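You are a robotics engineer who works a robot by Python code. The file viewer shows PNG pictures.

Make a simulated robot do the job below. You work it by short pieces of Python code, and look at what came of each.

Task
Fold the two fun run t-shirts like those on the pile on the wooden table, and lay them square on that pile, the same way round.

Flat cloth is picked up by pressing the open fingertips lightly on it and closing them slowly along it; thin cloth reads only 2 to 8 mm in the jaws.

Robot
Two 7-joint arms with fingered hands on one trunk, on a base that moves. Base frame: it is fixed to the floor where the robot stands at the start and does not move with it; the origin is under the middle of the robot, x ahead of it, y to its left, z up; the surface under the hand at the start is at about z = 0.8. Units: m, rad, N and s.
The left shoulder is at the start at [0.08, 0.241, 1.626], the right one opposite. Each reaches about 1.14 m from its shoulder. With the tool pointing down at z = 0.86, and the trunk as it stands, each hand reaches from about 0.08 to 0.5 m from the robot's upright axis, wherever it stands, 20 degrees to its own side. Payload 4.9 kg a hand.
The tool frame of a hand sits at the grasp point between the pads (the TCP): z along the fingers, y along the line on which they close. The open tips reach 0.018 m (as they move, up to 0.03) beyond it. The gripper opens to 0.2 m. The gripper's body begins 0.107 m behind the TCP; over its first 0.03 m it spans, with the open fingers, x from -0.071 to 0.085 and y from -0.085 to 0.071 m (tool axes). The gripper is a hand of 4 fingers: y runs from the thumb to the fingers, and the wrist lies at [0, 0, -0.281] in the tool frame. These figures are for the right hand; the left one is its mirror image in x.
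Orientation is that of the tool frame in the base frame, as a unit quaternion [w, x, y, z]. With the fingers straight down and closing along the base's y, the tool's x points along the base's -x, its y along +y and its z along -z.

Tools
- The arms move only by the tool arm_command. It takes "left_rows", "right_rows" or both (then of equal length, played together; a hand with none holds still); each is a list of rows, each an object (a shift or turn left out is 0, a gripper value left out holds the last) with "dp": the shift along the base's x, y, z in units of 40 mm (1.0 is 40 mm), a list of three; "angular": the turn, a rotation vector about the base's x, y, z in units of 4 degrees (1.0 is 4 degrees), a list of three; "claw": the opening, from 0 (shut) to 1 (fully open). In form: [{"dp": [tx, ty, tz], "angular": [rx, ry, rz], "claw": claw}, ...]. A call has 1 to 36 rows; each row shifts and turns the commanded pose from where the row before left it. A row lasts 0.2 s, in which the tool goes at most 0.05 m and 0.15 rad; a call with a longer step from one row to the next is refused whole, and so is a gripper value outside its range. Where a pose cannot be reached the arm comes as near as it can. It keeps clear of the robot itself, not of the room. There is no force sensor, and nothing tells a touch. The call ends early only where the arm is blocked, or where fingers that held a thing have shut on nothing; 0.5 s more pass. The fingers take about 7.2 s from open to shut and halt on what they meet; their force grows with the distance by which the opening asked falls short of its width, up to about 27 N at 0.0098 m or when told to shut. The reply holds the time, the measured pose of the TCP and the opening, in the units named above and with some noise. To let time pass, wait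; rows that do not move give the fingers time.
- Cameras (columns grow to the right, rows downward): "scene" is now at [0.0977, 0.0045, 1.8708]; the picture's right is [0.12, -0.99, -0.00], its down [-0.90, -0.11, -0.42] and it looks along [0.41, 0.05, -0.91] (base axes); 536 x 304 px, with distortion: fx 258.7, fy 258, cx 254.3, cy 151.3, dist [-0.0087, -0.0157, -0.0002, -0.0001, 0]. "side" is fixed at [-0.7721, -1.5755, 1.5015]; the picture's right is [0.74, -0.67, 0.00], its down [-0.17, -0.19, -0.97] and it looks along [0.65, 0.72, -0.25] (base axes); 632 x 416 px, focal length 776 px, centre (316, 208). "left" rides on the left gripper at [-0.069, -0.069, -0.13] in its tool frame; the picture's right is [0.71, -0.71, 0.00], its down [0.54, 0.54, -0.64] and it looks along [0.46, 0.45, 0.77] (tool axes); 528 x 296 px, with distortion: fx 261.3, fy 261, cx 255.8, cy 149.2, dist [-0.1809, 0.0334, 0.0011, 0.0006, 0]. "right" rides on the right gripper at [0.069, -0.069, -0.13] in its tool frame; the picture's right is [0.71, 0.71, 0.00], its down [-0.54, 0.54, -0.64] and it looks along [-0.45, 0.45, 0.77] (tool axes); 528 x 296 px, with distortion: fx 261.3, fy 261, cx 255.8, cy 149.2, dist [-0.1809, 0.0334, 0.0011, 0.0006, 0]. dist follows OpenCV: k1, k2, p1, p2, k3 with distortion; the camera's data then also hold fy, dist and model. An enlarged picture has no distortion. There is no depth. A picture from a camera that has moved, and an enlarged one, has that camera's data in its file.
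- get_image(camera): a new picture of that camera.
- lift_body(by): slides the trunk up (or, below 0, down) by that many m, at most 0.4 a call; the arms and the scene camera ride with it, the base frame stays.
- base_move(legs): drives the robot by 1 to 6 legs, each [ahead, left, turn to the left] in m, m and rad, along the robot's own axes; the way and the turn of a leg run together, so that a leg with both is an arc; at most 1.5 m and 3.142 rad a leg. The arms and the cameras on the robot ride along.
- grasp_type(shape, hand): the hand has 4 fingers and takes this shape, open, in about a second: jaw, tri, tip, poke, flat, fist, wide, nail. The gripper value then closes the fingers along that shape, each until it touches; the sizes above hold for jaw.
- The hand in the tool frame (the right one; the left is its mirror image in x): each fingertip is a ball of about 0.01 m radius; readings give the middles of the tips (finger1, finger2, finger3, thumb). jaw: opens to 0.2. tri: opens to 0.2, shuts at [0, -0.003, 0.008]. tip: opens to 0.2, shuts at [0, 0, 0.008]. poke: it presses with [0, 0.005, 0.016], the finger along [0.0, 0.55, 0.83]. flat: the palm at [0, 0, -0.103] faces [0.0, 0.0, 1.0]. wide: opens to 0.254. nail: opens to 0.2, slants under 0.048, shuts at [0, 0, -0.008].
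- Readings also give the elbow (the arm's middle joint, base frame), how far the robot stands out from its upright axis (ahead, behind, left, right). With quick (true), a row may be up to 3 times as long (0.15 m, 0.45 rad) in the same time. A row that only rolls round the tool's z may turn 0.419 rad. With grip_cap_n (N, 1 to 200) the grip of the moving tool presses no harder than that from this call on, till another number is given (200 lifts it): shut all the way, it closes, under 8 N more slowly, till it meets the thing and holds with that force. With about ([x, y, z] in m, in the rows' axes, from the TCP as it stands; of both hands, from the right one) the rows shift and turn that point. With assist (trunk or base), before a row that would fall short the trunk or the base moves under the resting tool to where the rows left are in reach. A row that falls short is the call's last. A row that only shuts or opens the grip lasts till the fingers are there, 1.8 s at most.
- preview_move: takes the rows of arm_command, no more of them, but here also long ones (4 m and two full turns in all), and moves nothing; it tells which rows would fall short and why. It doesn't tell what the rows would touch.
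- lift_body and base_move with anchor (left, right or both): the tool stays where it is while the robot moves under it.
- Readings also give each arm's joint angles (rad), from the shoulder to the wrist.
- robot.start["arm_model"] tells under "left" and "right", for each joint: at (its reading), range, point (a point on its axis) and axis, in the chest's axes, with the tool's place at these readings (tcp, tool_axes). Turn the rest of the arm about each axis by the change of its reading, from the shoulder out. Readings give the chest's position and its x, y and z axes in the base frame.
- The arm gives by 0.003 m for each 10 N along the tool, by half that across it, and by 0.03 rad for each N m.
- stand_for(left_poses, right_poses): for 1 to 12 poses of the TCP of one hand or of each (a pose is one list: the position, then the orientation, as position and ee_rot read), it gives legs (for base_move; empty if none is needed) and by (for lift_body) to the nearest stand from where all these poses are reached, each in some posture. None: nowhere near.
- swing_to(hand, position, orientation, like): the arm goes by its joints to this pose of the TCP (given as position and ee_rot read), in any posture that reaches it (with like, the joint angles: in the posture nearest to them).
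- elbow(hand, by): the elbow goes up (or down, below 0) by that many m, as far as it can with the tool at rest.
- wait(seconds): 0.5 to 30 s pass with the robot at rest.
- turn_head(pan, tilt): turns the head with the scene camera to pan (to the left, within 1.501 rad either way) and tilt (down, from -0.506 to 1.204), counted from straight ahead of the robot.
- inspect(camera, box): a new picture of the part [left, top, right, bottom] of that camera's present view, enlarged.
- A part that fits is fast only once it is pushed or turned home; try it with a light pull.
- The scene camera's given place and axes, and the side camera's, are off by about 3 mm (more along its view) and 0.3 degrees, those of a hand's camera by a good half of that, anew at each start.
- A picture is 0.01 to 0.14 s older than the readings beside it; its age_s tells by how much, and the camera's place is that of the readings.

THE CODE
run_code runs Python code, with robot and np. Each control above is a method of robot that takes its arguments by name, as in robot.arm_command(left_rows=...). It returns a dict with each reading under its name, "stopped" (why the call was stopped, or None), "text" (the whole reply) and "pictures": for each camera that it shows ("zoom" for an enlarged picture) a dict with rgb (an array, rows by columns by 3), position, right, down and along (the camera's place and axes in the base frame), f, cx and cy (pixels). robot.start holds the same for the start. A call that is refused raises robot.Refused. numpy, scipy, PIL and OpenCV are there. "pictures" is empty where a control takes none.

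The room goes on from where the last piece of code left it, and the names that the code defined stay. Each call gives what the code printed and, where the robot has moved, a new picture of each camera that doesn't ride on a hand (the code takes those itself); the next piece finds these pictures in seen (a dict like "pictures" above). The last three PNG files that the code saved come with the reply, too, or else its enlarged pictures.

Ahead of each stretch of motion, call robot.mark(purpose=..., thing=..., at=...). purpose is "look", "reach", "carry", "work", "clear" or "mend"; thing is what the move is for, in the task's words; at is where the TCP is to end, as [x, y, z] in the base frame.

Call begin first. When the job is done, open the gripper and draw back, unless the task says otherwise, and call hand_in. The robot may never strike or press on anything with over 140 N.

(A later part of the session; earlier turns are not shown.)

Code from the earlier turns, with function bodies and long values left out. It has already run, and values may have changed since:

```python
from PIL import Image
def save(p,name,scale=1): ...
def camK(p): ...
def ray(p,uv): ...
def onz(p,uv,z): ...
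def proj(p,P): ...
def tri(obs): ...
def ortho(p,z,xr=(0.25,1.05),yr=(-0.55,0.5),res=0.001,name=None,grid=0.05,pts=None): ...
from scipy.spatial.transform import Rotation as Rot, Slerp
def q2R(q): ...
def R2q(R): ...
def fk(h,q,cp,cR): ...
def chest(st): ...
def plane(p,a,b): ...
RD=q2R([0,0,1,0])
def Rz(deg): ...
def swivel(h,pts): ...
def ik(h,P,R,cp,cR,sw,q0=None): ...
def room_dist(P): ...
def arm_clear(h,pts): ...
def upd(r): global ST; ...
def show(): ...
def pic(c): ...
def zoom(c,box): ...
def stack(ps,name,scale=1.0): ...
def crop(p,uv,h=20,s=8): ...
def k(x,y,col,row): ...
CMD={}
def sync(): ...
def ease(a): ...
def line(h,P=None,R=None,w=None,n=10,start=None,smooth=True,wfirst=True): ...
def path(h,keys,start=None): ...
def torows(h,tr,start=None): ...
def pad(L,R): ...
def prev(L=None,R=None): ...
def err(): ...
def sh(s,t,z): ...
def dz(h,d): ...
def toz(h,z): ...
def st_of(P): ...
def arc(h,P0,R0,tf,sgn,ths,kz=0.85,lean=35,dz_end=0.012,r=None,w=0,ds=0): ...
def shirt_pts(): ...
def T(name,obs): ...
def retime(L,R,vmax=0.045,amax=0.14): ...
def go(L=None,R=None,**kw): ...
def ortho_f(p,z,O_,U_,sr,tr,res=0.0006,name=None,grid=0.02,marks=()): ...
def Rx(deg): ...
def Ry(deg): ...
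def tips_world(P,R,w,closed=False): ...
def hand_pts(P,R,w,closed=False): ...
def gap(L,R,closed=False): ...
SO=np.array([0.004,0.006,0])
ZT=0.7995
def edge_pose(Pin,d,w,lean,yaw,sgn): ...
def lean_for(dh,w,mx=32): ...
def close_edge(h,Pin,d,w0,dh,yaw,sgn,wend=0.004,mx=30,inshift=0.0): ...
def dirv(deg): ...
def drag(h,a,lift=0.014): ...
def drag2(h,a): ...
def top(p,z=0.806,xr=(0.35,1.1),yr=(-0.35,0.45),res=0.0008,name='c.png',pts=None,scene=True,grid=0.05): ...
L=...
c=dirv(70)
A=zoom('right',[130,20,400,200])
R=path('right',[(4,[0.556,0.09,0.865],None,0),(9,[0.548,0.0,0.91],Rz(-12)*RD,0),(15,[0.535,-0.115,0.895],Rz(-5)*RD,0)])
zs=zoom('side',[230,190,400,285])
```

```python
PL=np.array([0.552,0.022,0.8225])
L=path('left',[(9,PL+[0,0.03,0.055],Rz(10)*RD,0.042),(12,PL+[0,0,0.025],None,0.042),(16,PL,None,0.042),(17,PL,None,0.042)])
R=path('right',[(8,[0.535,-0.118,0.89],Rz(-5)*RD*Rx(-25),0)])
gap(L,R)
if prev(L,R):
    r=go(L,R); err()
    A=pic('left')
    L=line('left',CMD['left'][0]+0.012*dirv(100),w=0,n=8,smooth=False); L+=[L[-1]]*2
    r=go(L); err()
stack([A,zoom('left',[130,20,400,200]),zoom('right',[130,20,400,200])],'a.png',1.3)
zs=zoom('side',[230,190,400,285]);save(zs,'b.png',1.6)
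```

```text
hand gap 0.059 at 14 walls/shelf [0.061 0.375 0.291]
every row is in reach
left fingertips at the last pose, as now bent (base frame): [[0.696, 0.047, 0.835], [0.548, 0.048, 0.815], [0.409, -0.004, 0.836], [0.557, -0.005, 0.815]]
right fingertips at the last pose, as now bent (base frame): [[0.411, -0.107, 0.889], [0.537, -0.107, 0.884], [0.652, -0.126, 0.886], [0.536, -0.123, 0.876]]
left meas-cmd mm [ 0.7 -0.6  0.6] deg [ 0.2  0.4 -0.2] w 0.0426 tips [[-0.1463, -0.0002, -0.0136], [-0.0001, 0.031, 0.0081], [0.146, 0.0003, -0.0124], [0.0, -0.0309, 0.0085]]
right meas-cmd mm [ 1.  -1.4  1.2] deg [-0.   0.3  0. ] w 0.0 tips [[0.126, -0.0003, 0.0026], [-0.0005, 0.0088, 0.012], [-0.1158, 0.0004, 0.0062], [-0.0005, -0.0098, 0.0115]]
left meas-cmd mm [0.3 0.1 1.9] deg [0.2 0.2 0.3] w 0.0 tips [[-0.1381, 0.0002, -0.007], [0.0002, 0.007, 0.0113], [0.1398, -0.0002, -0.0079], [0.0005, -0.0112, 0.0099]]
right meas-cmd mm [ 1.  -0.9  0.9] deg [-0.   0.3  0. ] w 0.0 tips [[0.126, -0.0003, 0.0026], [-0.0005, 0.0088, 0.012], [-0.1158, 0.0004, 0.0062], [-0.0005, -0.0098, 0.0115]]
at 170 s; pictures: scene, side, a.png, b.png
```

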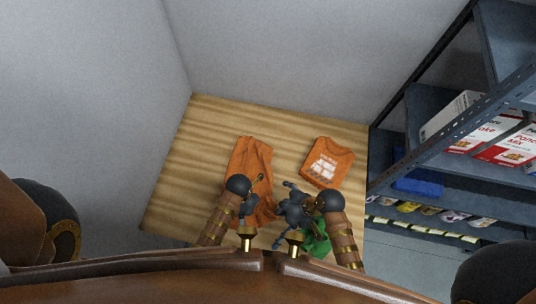

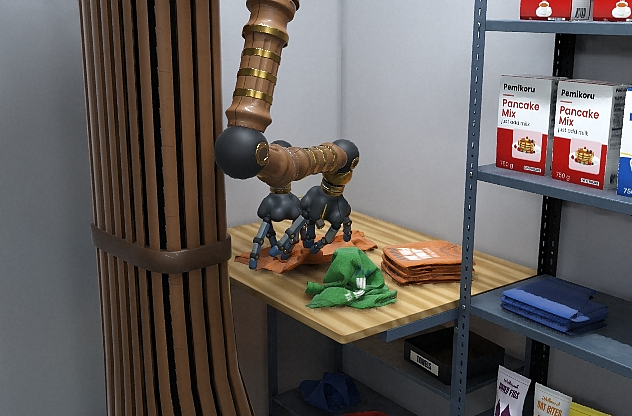

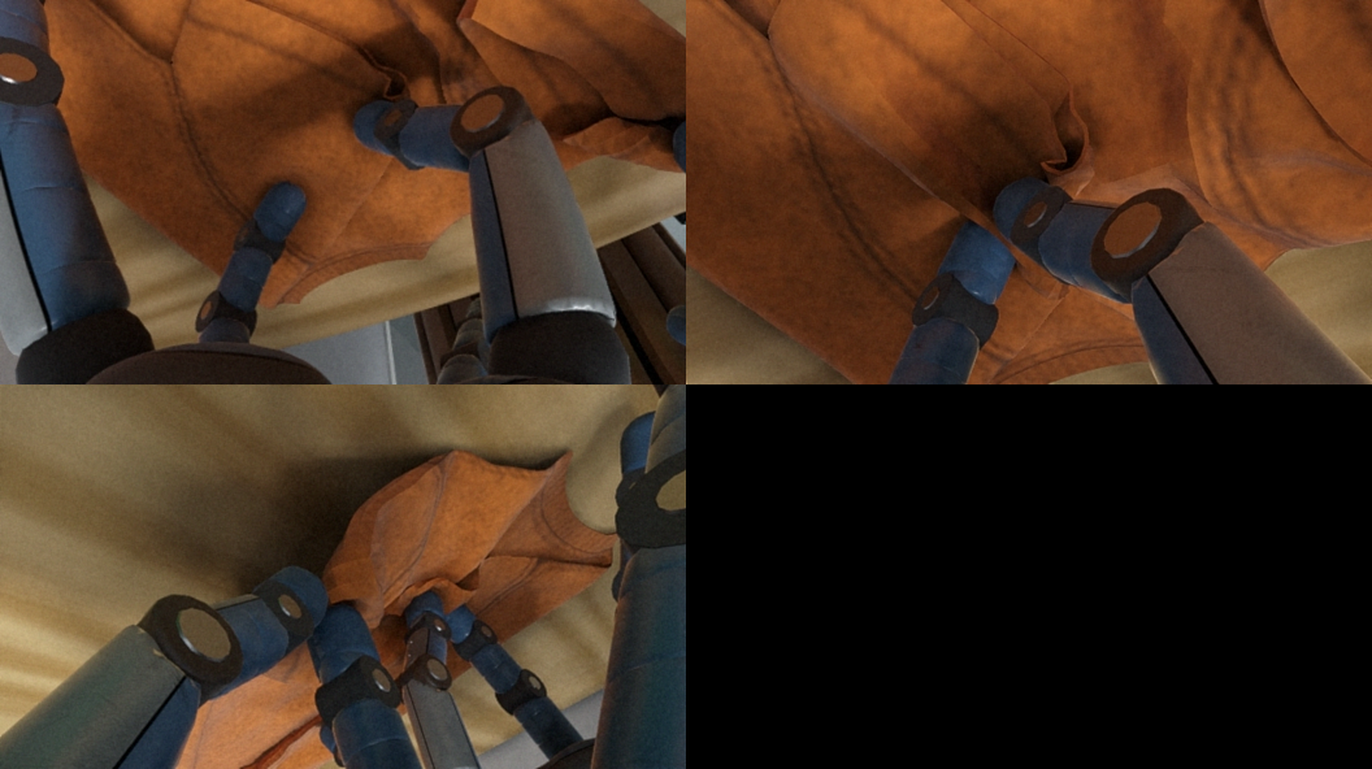

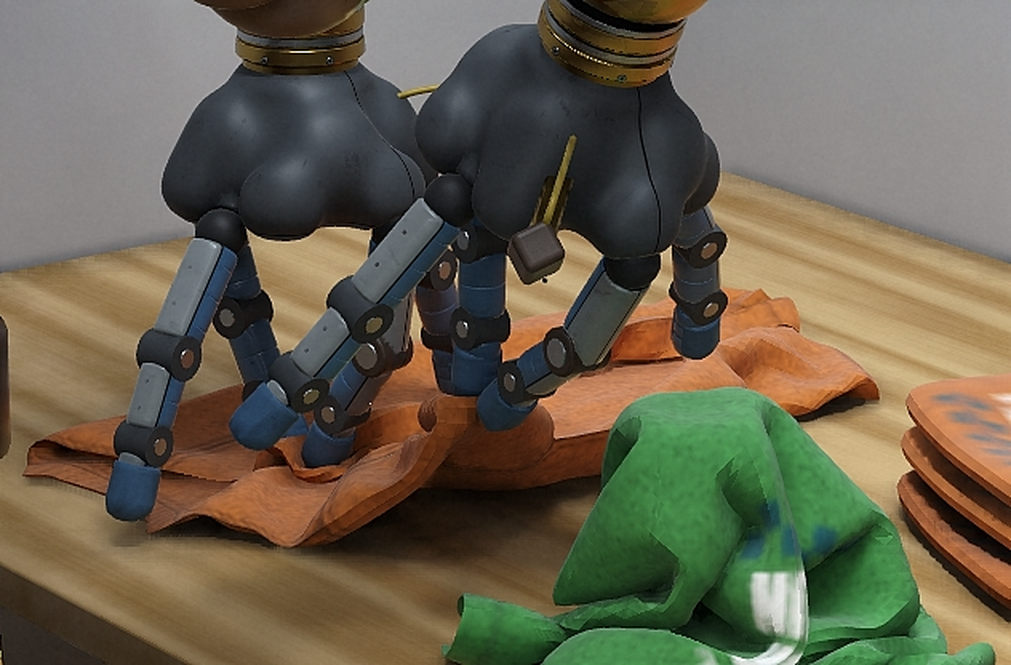

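```python
def tilt(deg,R=RD): return Rot.from_rotvec([0,-np.radians(deg),0])*R
robot.mark(purpose='mend',thing='orange fun run t-shirt, hang it out by the sleeves',at=[0.82,0.295,1.31])
L=path('left',[(4,[0.55,0.06,0.875],Rz(8)*RD,0),(10,[0.55,0.19,0.95],RD,0),(16,[0.58,0.28,1.04],tilt(18),0),(24,[0.72,0.295,1.2],tilt(42),0),(31,[0.82,0.295,1.31],tilt(55),0)])
R=path('right',[(4,[0.537,-0.118,0.90],Rz(-4)*RD*Rx(-20),0),(10,[0.55,-0.12,0.95],RD*Rx(-6),0),(16,[0.58,-0.122,1.04],tilt(18),0),(24,[0.72,-0.125,1.2],tilt(42),0),(31,[0.82,-0.125,1.31],tilt(55),0)])
gap(L,R,True)
if prev(L,R):
    r=go(L,R); err(); show()
zs=zoom('side',[200,30,480,290]);save(zs,'b.png',1.6)
save(zoom('scene',[130,30,380,220]),'c.png',1.8)
```

```text
hand gap 0.072 at 0 walls/shelf [0.053 0.165 0.286]
left hand would fall short: row 24 (row 24: joint 4 at its end (1 is at the shoulder); short by 0.017 m and 0.035 rad; another posture of the arm reaches the last pose; with assist the robot looks for a place from which the rows are in reach)
left fingertips at the last pose, as now bent (base frame): [[0.891, 0.295, 1.401], [0.829, 0.301, 1.304], [0.759, 0.295, 1.212], [0.829, 0.284, 1.304]]
right fingertips at the last pose, as now bent (base frame): [[0.75, -0.126, 1.207], [0.831, -0.118, 1.304], [0.893, -0.126, 1.403], [0.83, -0.136, 1.305]]
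at 171 s; pictures: scene, side, b.png, c.png
```

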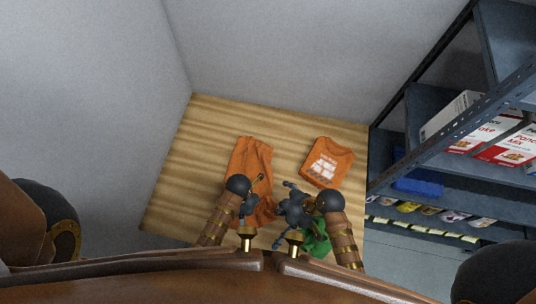

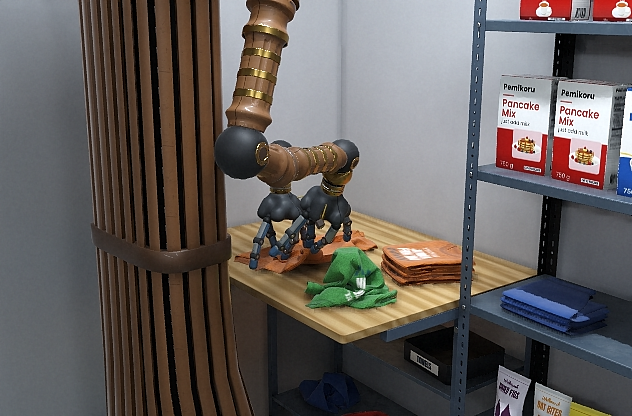

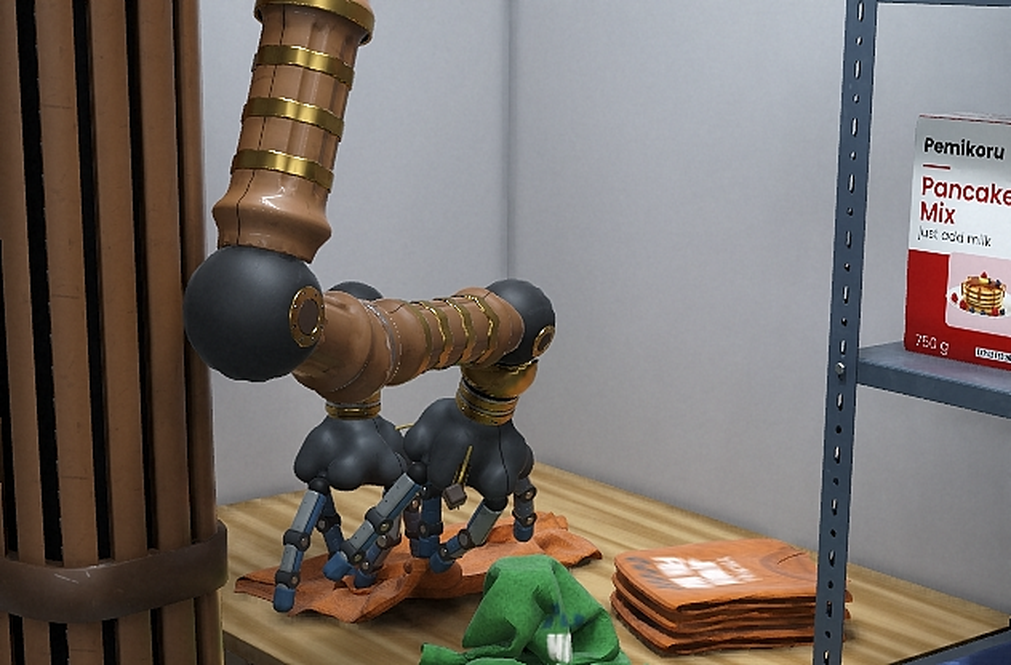

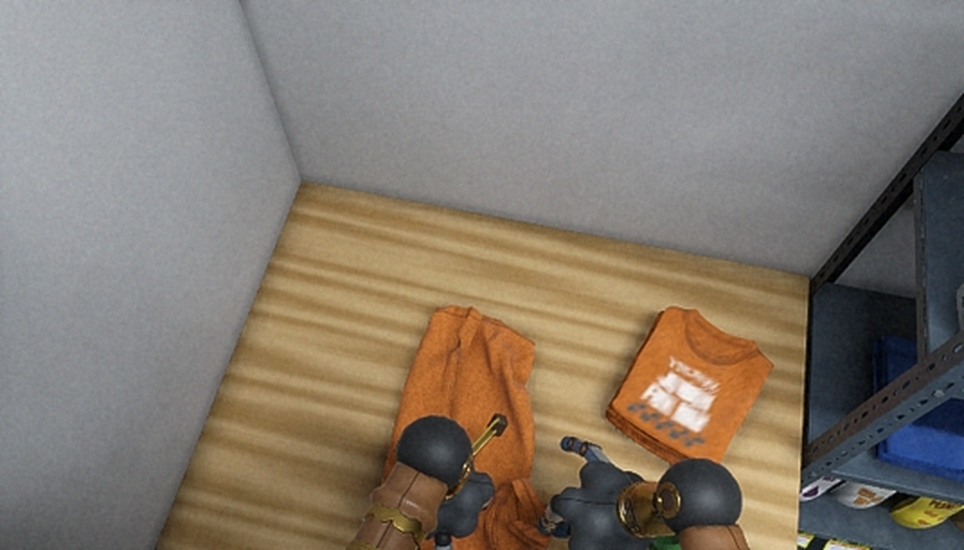

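```python
L=path('left',[(4,[0.55,0.06,0.875],Rz(8)*RD,0),(10,[0.56,0.19,0.95],RD,0),(16,[0.63,0.28,1.04],tilt(16),0),(24,[0.79,0.295,1.2],tilt(40),0),(31,[0.88,0.295,1.31],tilt(52),0)])
R=path('right',[(4,[0.537,-0.118,0.90],Rz(-4)*RD*Rx(-20),0),(10,[0.56,-0.12,0.95],RD*Rx(-6),0),(16,[0.63,-0.122,1.04],tilt(16),0),(24,[0.79,-0.125,1.2],tilt(40),0),(31,[0.88,-0.125,1.31],tilt(52),0)])
gap(L,R,True)
if prev(L,R):
    r=go(L,R); err(); show()
zs=zoom('side',[200,30,480,290]);save(zs,'b.png',1.6)
save(zoom('scene',[110,0,380,200]),'c.png',1.8)
```

```text
hand gap 0.072 at 0 walls/shelf [0.048 0.101 0.287]
every row is in reach
left fingertips at the last pose, as now bent (base frame): [[0.956, 0.295, 1.397], [0.889, 0.301, 1.303], [0.813, 0.295, 1.215], [0.888, 0.284, 1.304]]
right fingertips at the last pose, as now bent (base frame): [[0.805, -0.126, 1.211], [0.89, -0.118, 1.304], [0.957, -0.126, 1.399], [0.89, -0.136, 1.304]]
left meas-cmd mm [ 0.7  1.4 -0.7] deg [0.  0.3 0.3] w 0.0 tips [[-0.1146, 0.0003, 0.0061], [0.0, 0.006, 0.012], [0.1163, -0.0006, 0.0056], [0.0005, -0.0112, 0.0099]]
right meas-cmd mm [1.9 1.6 0.9] deg [-0.3  0.   0.1] w 0.0 tips [[0.126, -0.0003, 0.0026], [-0.0005, 0.0088, 0.012], [-0.1158, 0.0004, 0.0062], [-0.0002, -0.0091, 0.0114]]
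left [0.8807 0.2964 1.3093] w 0.0 zax [ 0.78  0.   -0.62] q [ 0.16  0.07  0.13  2.42  0.22 -1.6   1.39] elb [0.385, 0.21, 1.182] sw -1 clr [0.073, 0.399, 0.683]
right [ 0.8819 -0.1234  1.3109] w 0.0 zax [ 0.79 -0.   -0.62] q [-0.43  0.11 -0.02  2.37 -0.35 -1.62 -1.3 ] elb [0.399, -0.25, 1.186] sw 0 clr [0.49, 0.362, 0.273]
t 180.5 base [0.2391, -0.0476, 0.001] chest [0.24, -0.0479, 1.6252]
at 181 s; pictures: scene, side, b.png, c.png
```

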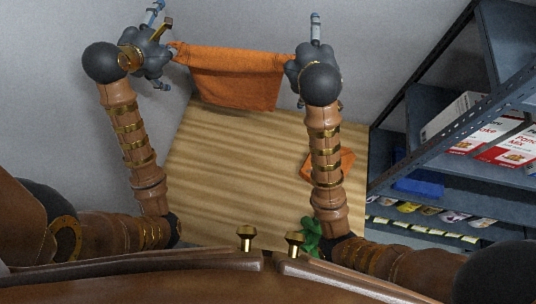

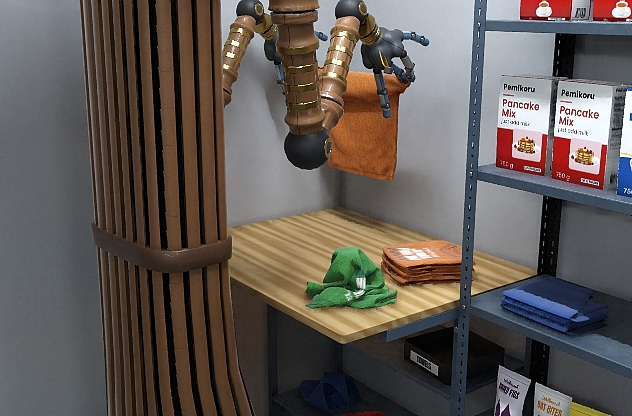

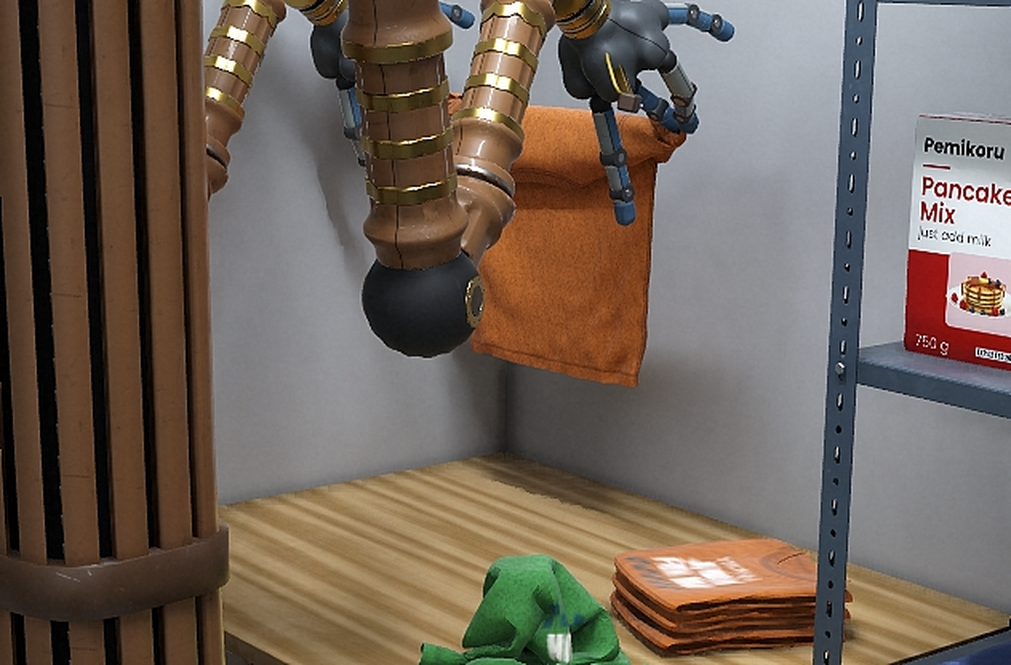

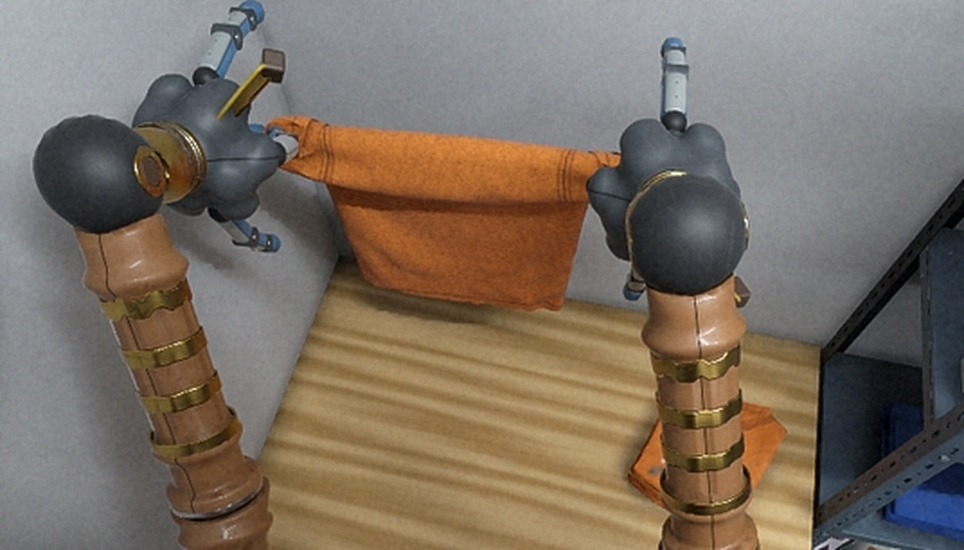

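```python
TU=dirv(-5.2); TV=dirv(84.8)     # table axes: away from me, to my left
def pair(cx,cy,z,half,R,w=0,ax=TV): 
    c=np.array([cx,cy,z]); return (c+half*ax,R,w),(c-half*ax,R,w)
def two(keys):
    return path('left',[(k,)+p[0] for k,p in keys]),path('right',[(k,)+p[1] for k,p in keys])
Y5=Rz(-5)
robot.mark(purpose='mend',thing='orange fun run t-shirt, lay it out flat',at=[0.39,0.31,0.845])
keys=[(6,pair(0.87,0.075,1.17,0.21,Y5*tilt(42))),(12,pair(0.76,0.08,1.04,0.21,Y5*tilt(24))),(19,pair(0.57,0.09,0.955,0.21,Y5*tilt(4))),(26,pair(0.40,0.10,0.935,0.21,Y5*tilt(-10))),(29,pair(0.368,0.102,0.905,0.21,Y5*tilt(-10))),(34,pair(0.362,0.103,0.85,0.205,Y5*tilt(-8)))]
L,R=two(keys)
gap(L,R,True)
ok=prev(L,R)
```

```text
hand gap 0.278 at 33 walls/shelf [0.048 0.101 0.287]
every row is in reach
left fingertips at the last pose, as now bent (base frame): [[0.494, 0.298, 0.828], [0.38, 0.313, 0.839], [0.266, 0.317, 0.86], [0.379, 0.296, 0.84]]
right fingertips at the last pose, as now bent (base frame): [[0.22, -0.091, 0.866], [0.343, -0.094, 0.839], [0.458, -0.112, 0.829], [0.342, -0.111, 0.84]]
at 182 s; pictures: scene, side
```

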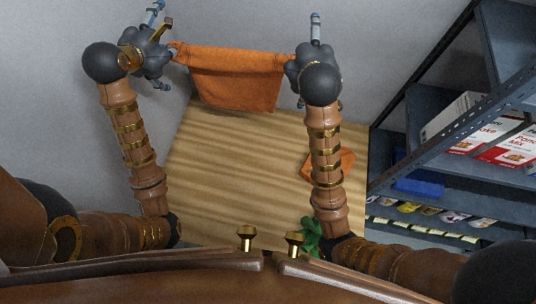

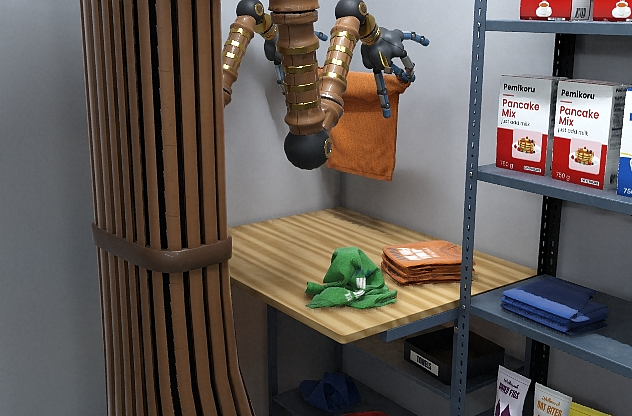

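```python
keys=[(6,pair(0.87,0.075,1.17,0.21,Y5*tilt(42))),(12,pair(0.76,0.08,1.04,0.21,Y5*tilt(24))),(19,pair(0.57,0.09,0.955,0.21,Y5*tilt(4))),(26,pair(0.41,0.10,0.935,0.21,Y5*tilt(-8))),(29,pair(0.378,0.102,0.905,0.208,Y5*tilt(-8))),(34,pair(0.372,0.103,0.85,0.205,Y5*tilt(-7)))]
kl=[(k,)+p[0] for k,p in keys]; kr=[]
for (k,p),yaw in zip(keys,[0,0,10,50,60,62]):
    P,Rr,w=p[1]; kr.append((k,P,Rr*Rz(-yaw),w))
L=path('left',kl);R=path('right',kr)
print(tips_world(R[-1][0],R[-1][1],0.04).round(3))
if prev(L,R):
    r=go(L,R); err(); show()
stack([pic('left'),pic('right')],'a.png',1.3)
zs=zoom('side',[200,170,400,310]);save(zs,'b.png',1.6)
top(zoom('scene',[130,105,350,260]),0.805,xr=(0.33,0.95),yr=(-0.22,0.42),res=0.0007,name='c.png',grid=0.02)
```

```text
[[ 0.276 -0.224  0.871]
 [ 0.434  0.021  0.855]
 [ 0.327 -0.085  0.845]
 [ 0.377 -0.117  0.839]]
every row is in reach
left fingertips at the last pose, as now bent (base frame): [[0.504, 0.297, 0.83], [0.39, 0.313, 0.839], [0.275, 0.317, 0.858], [0.389, 0.296, 0.84]]
right fingertips at the last pose, as now bent (base frame): [[0.286, -0.208, 0.856], [0.346, -0.098, 0.84], [0.416, -0.005, 0.838], [0.361, -0.107, 0.839]]
left meas-cmd mm [ 0.5 -0.3  0.1] deg [ 0.1 -0.  -0.1] w 0.0 tips [[-0.1146, 0.0003, 0.0061], [0.0, 0.006, 0.012], [0.1163, -0.0006, 0.0056], [0.0005, -0.0112, 0.0099]]
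right meas-cmd mm [ 1.2 -0.7  1.2] deg [-0.2  0.3 -0.2] w 0.0 tips [[0.126, -0.0003, 0.0026], [-0.0004, 0.0077, 0.0119], [-0.1158, 0.0004, 0.0062], [-0.0002, -0.0091, 0.0114]]
left [0.3911 0.3069 0.8501] w 0.0 zax [-0.12  0.01 -0.99] q [ 0.16 -0.7   0.22  2.04  0.09 -1.46  1.13] elb [0.059, 0.158, 1.258] sw 27 clr [0.086, 0.633, 0.691]
right [ 0.3546 -0.1019  0.8512] w 0.0 zax [-0.13  0.01 -0.99] q [-0.81 -0.58 -0.17  2.    0.02 -1.49 -1.6 ] elb [0.167, -0.439, 1.23] sw -14 clr [0.495, 0.632, 0.336]
t 190.1 base [0.2391, -0.0476, 0.001] chest [0.2351, -0.0489, 1.6261]
at 190 s; pictures: scene, side, a.png, b.png, c.png
```

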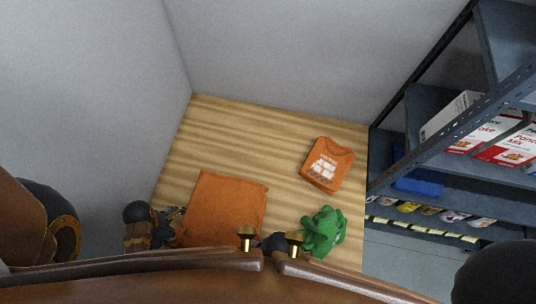

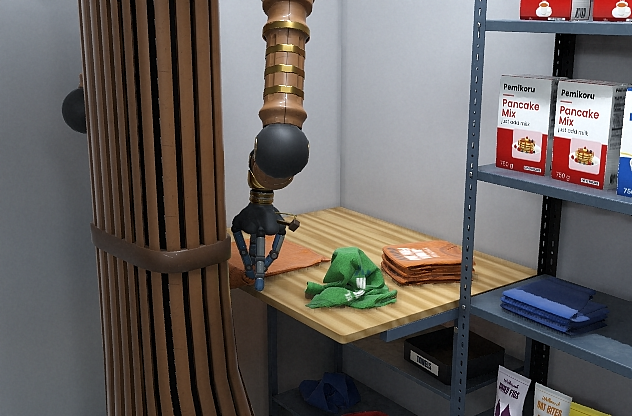

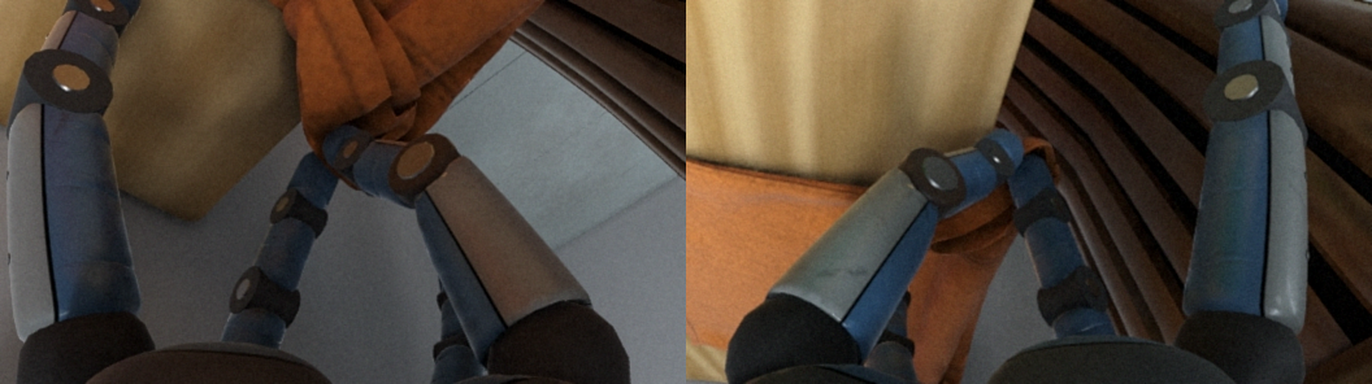

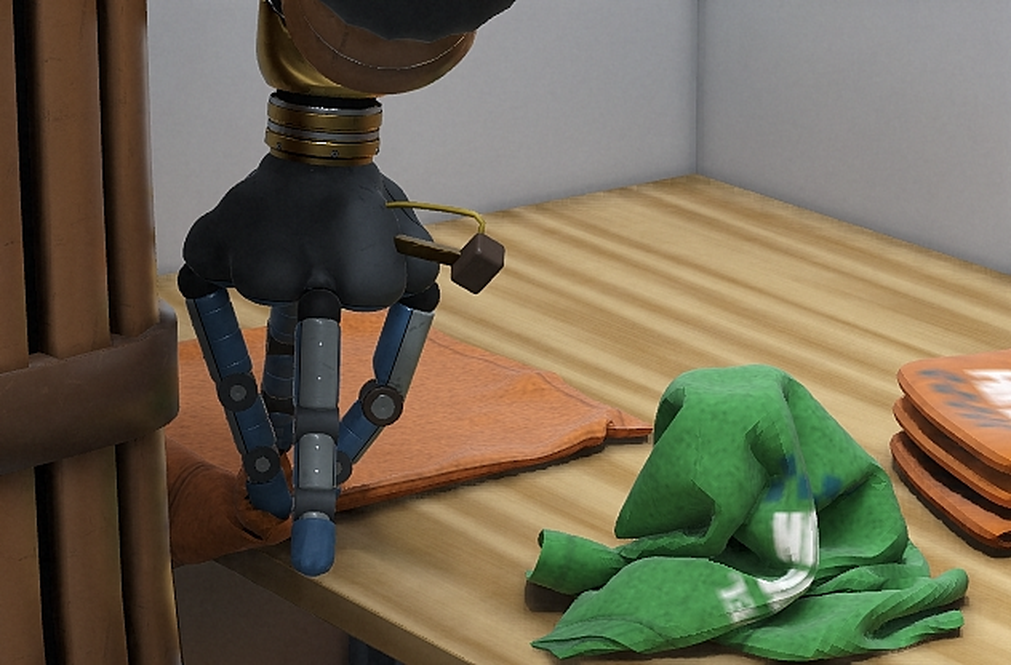

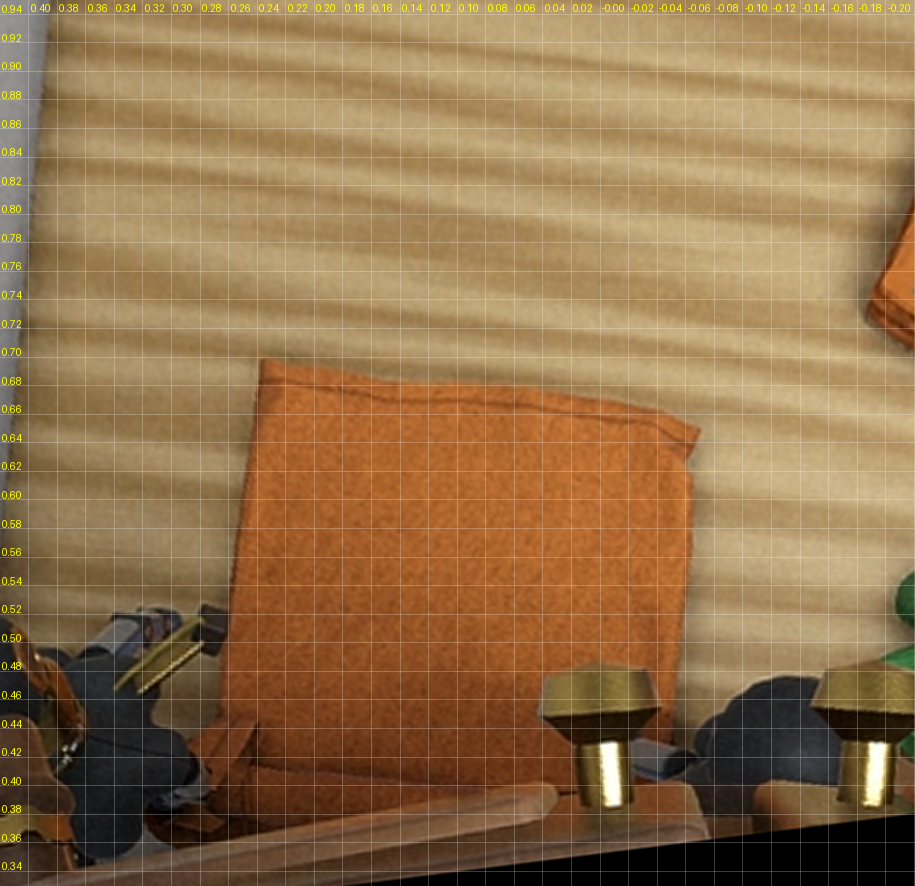

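```python
dL=dirv(65); dR=dirv(-75)
EL=np.array([0.684,0.238,0]); ER=np.array([0.634,-0.065,0])
zin=ZT+0.01+0.003-0.0015
PinL=EL-0.044*dL+[0,0,zin]; PinR=ER-0.044*dR+[0,0,zin]
PL,RL=edge_pose(PinL,dL,0.036,lean_for(0.003,0.036),-25,1)
PR,RR=edge_pose(PinR,dR,0.036,lean_for(0.003,0.036),15,-1)
robot.mark(purpose='reach',thing='orange fun run t-shirt, both hem corners',at=list(PL))
L=path('left',[(5,[0.425,0.312,0.838],Y5*RD,0),(12,[0.425,0.314,0.84],None,0.036),(16,[0.43,0.31,0.89],None,0.036),(27,PL+[-0.005,0,0.045],RL,0.036),(29,PL+[0,0,0.035],RL,0.036)])
R=path('right',[(5,[0.39,-0.106,0.838],Rz(50)*RD,0),(12,[0.39,-0.108,0.84],None,0.036),(16,[0.395,-0.105,0.89],None,0.036),(27,PR+[-0.005,0,0.045],RR,0.036),(29,PR+[0,0,0.035],RR,0.036)])
gap(L,R)
if prev(L,R):
    r=go(L,R); err(); show()
Lp=pic('left');Rp=pic('right')
a=ortho(Lp,0.803,xr=(0.58,0.78),yr=(0.12,0.32),res=0.0004,name='t1.png',grid=0.02,pts=tips_world(PL,RL,0.036)[2:])
b=ortho(Rp,0.803,xr=(0.53,0.73),yr=(-0.15,0.05),res=0.0004,name='t2.png',grid=0.02,pts=tips_world(PR,RR,0.036)[2:])
stack([np.array(Image.open('t1.png')),np.array(Image.open('t2.png'))],'a.png')
zs=zoom('side',[200,170,400,310]);save(zs,'b.png',1.6)
top(zoom('scene',[130,105,350,260]),0.805,xr=(0.33,0.95),yr=(-0.22,0.42),res=0.0007,name='c.png',grid=0.02)
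```

```text
hand gap 0.156 at 25 walls/shelf [0.061 0.271 0.359]
every row is in reach
left fingertips at the last pose, as now bent (base frame): [[0.782, 0.175, 0.847], [0.68, 0.229, 0.842], [0.572, 0.273, 0.847], [0.673, 0.214, 0.843]]
right fingertips at the last pose, as now bent (base frame): [[0.509, -0.083, 0.852], [0.63, -0.042, 0.842], [0.743, -0.02, 0.848], [0.633, -0.059, 0.843]]
left meas-cmd mm [0.4 0.5 0.3] deg [-0.   0.3  0.1] w 0.0358 tips [[-0.145, 0.0005, -0.013], [-0.0002, 0.0287, 0.0075], [0.1462, -0.0004, -0.0142], [0.0003, -0.0279, 0.0078]]
right meas-cmd mm [ 1.4 -1.   1.8] deg [0.  0.1 0.1] w 0.0352 tips [[0.1449, -0.0002, -0.0135], [0.0002, 0.0288, 0.0083], [-0.1448, 0.0003, -0.0131], [0.0001, -0.0284, 0.0085]]
left [0.6778 0.2244 0.8528] w 0.0358 zax [-0.03 -0.05 -1.  ] q [ 0.03 -0.18  0.07  1.75  0.06 -1.59  1.03] elb [0.273, 0.194, 1.179] sw 1 clr [0.128, 0.368, 0.66]
right [ 0.6314 -0.0509  0.8543] w 0.0352 zax [-0.02  0.05 -1.  ] q [-0.56 -0.15 -0.04  1.72  0.04 -1.55 -1.23] elb [0.294, -0.302, 1.178] sw -0 clr [0.435, 0.391, 0.31]
t 197.8 base [0.2391, -0.0476, 0.001] chest [0.2386, -0.0483, 1.6259]
at 198 s; pictures: scene, side, a.png, b.png, c.png
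```

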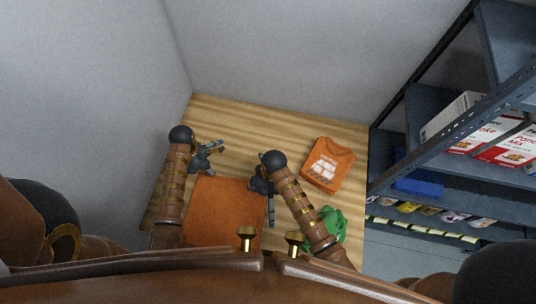

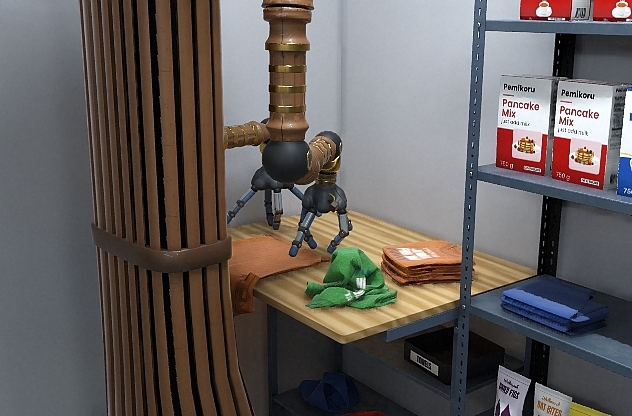

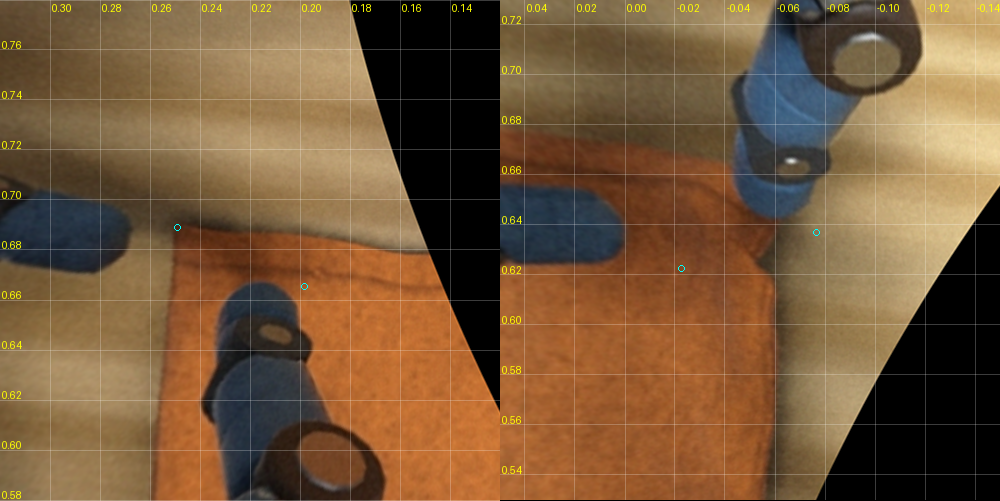

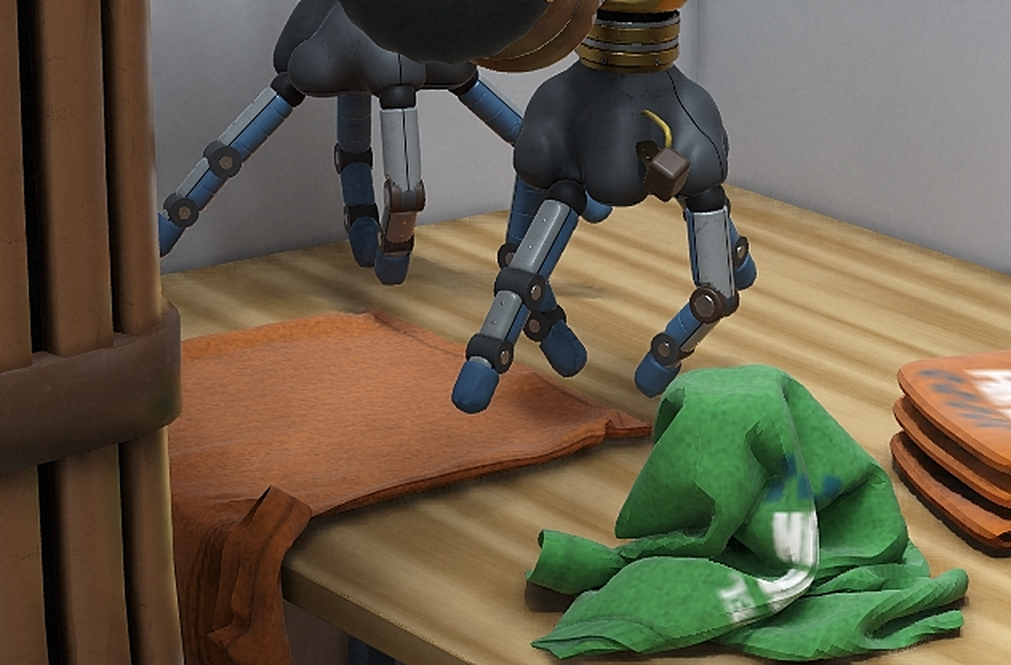

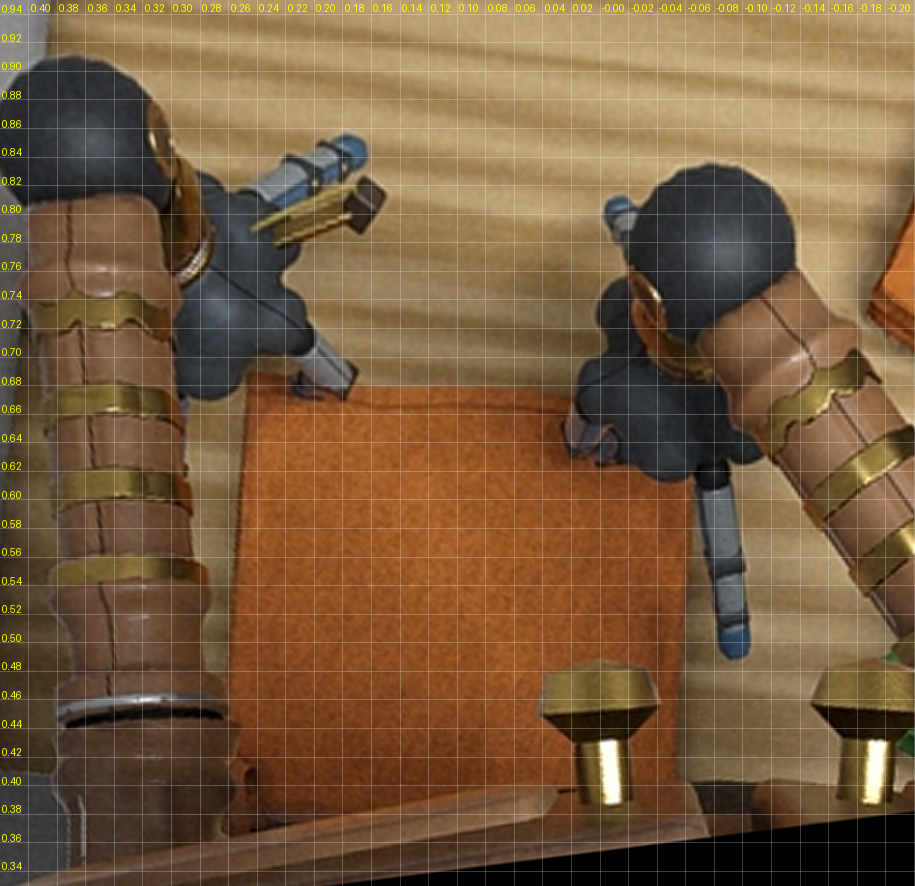

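```python
EL=np.array([0.677,0.251,0]); ER=np.array([0.634,-0.061,0])
PinL=EL-0.044*dL+[0,0,zin]; PinR=ER-0.044*dR+[0,0,zin]
PL,RL=edge_pose(PinL,dL,0.036,lean_for(0.003,0.036),-25,1)
PR,RR=edge_pose(PinR,dR,0.036,lean_for(0.003,0.036),15,-1)
PR=PR-[0.001,-0.001,0.0008]; PinR=PinR-[0.001,-0.001,0.0008]
L=path('left',[(3,PL+[0,0,0.018],RL,0.036),(7,PL,RL,0.036),(8,PL,RL,0.036)])
R=path('right',[(3,PR+[0,0,0.018],RR,0.036),(7,PR,RR,0.036),(8,PR,RR,0.036)])
r=go(L,R); err()
A=[zoom('left',[130,20,400,200]),zoom('right',[130,20,400,200])]
r=go(close_edge('left',PinL,dL,0.036,0.003,-25,1),close_edge('right',PinR,dR,0.036,0.003,15,-1)); err()
stack(A+[zoom('left',[130,20,400,200]),zoom('right',[130,20,400,200])],'a.png',1.3)
zs=zoom('side',[240,210,360,290]);save(zs,'b.png',1.6)
```

```text
left meas-cmd mm [0.4 0.6 1.6] deg [0.2 0.1 0.1] w 0.0374 tips [[-0.145, 0.0005, -0.013], [0.0019, 0.0266, 0.0068], [0.1462, -0.0004, -0.0142], [0.0003, -0.0279, 0.0078]]
right meas-cmd mm [ 1.5 -1.   3.8] deg [-0.3 -0.2 -0.1] w 0.0355 tips [[0.1449, -0.0002, -0.0135], [0.0002, 0.0288, 0.0083], [-0.1448, 0.0003, -0.0131], [-0.0002, -0.0264, 0.0077]]
left meas-cmd mm [1.3 0.8 2.7] deg [0.3 0.  0.3] w 0.0 tips [[-0.1339, 0.0001, -0.0049], [-0.0003, 0.0104, 0.0087], [0.1353, 0.0, -0.0052], [0.0003, -0.0086, 0.0098]]
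right meas-cmd mm [1.8 0.2 6.3] deg [ 0.1 -0.1 -0. ] w 0.0 tips [[0.1335, 0.0, -0.0045], [0.0006, 0.0078, 0.0112], [-0.1332, -0.0001, -0.0028], [-0.0006, -0.0111, 0.0097]]
at 202 s; pictures: scene, side, a.png, b.png
```

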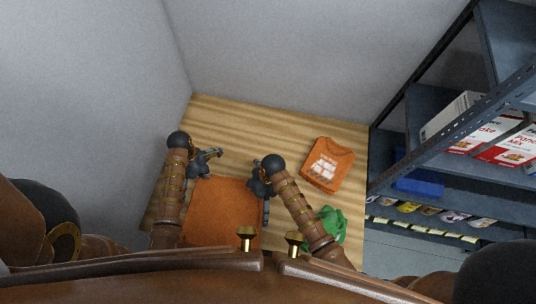

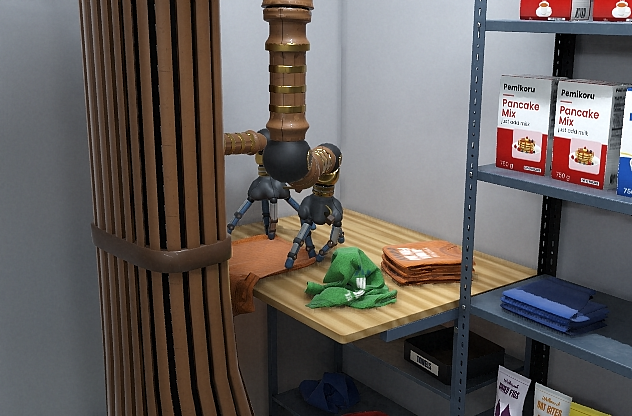

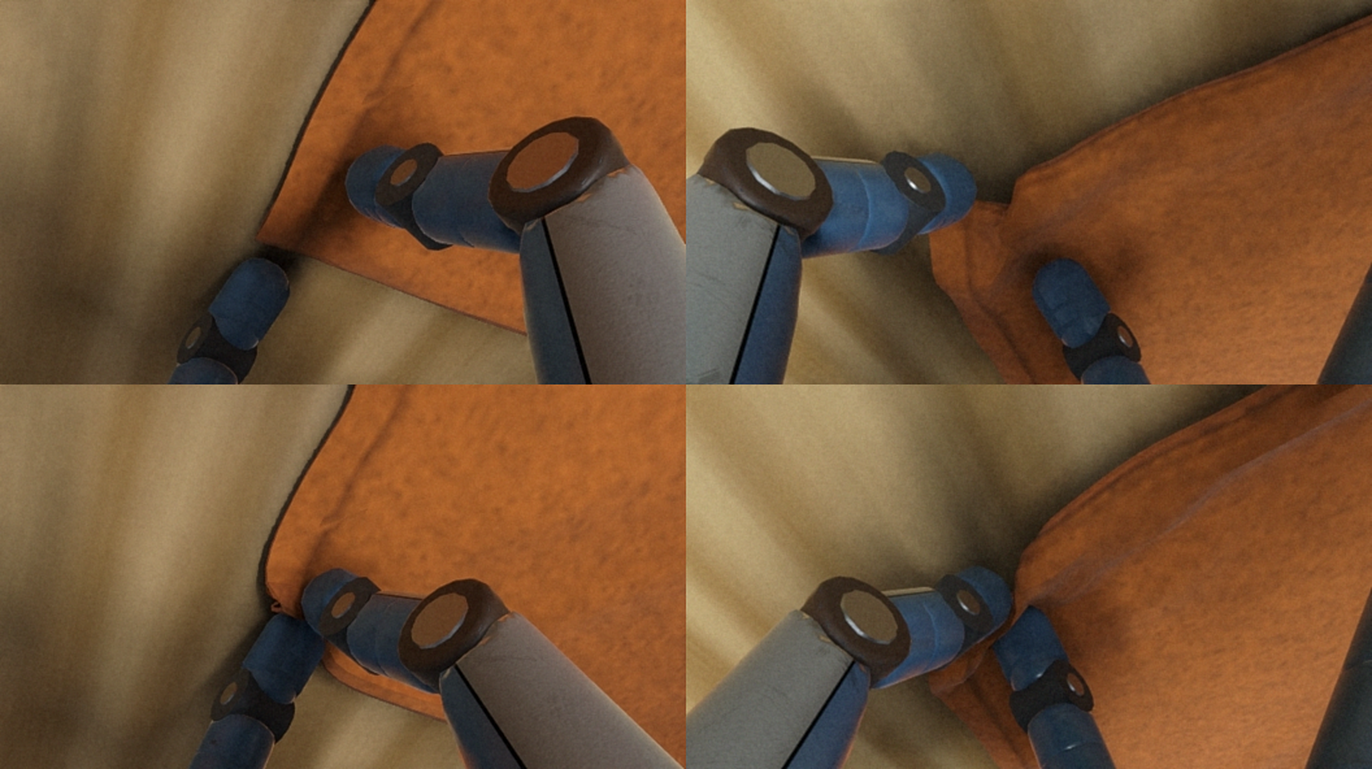

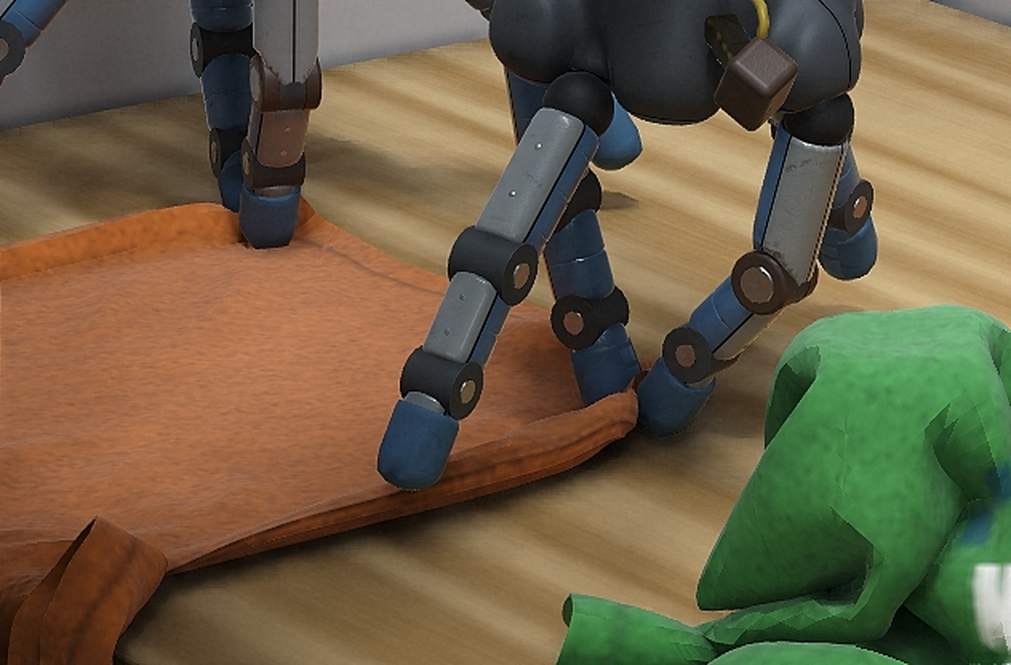

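```python
robot.mark(purpose='mend',thing='orange fun run t-shirt, draw it flat onto the table',at=[0.9,0.215,0.85])
RL1=Rz(-22)*RD*Rx(8); RR1=Rz(12)*RD*Rx(-8)
def pr(cx,cy,z,half,RL_,RR_):
    c=np.array([cx,cy,z]); return (c+half*TV,RL_,0),(c-half*TV,RR_,0)
L,R=two([(4,pr(0.652,0.096,0.845,0.133,RL1,RR1)),(9,pr(0.70,0.091,0.855,0.14,RL1,RR1)),(24,pr(0.885,0.075,0.85,0.141,RL1,RR1))])
gap(L,R,True)
if prev(L,R):
    r=go(L,R); err(); show()
stack([pic('left'),pic('right')],'a.png',1.3)
zs=zoom('side',[210,190,410,300]);save(zs,'b.png',1.6)
top(zoom('scene',[130,85,350,260]),0.805,xr=(0.33,0.98),yr=(-0.22,0.42),res=0.0007,name='c.png',grid=0.02)
```

```text
hand gap 0.156 at 0 walls/shelf [0.105 0.079 0.349]
every row is in reach
left fingertips at the last pose, as now bent (base frame): [[1.023, 0.166, 0.854], [0.902, 0.224, 0.84], [0.773, 0.267, 0.854], [0.895, 0.206, 0.842]]
right fingertips at the last pose, as now bent (base frame): [[0.742, -0.094, 0.855], [0.871, -0.058, 0.841], [1.003, -0.039, 0.854], [0.875, -0.075, 0.84]]
left meas-cmd mm [ 0.4  0.5 -0.5] deg [0.2 0.  0. ] w 0.0 tips [[-0.1152, -0.0001, 0.0066], [0.001, 0.01, 0.009], [0.1147, 0.0002, 0.005], [-0.0004, -0.0075, 0.0091]]
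right meas-cmd mm [ 0.8 -0.3  1. ] deg [ 0.1 -0.   0.1] w 0.0 tips [[0.1145, -0.0001, 0.0067], [0.0006, 0.0078, 0.0112], [-0.1151, -0.0003, 0.006], [-0.0006, -0.0111, 0.0097]]
left [0.8982 0.2159 0.8495] w 0.0 zax [-0.05 -0.13 -0.99] q [ 0.04  0.35  0.08  1.1   0.09 -1.52  1.06] elb [0.506, 0.204, 1.22] sw -2 clr [0.095, 0.142, 0.64]
right [ 0.873  -0.0657  0.851 ] w 0.0 zax [-0.03  0.14 -0.99] q [-0.36  0.33  0.07  1.14  0.12 -1.45 -1.5 ] elb [0.489, -0.227, 1.216] sw -2 clr [0.453, 0.142, 0.24]
t 207.5 base [0.2391, -0.0476, 0.001] chest [0.242, -0.0479, 1.6258]
at 209 s; pictures: scene, side, a.png, b.png, c.png
```

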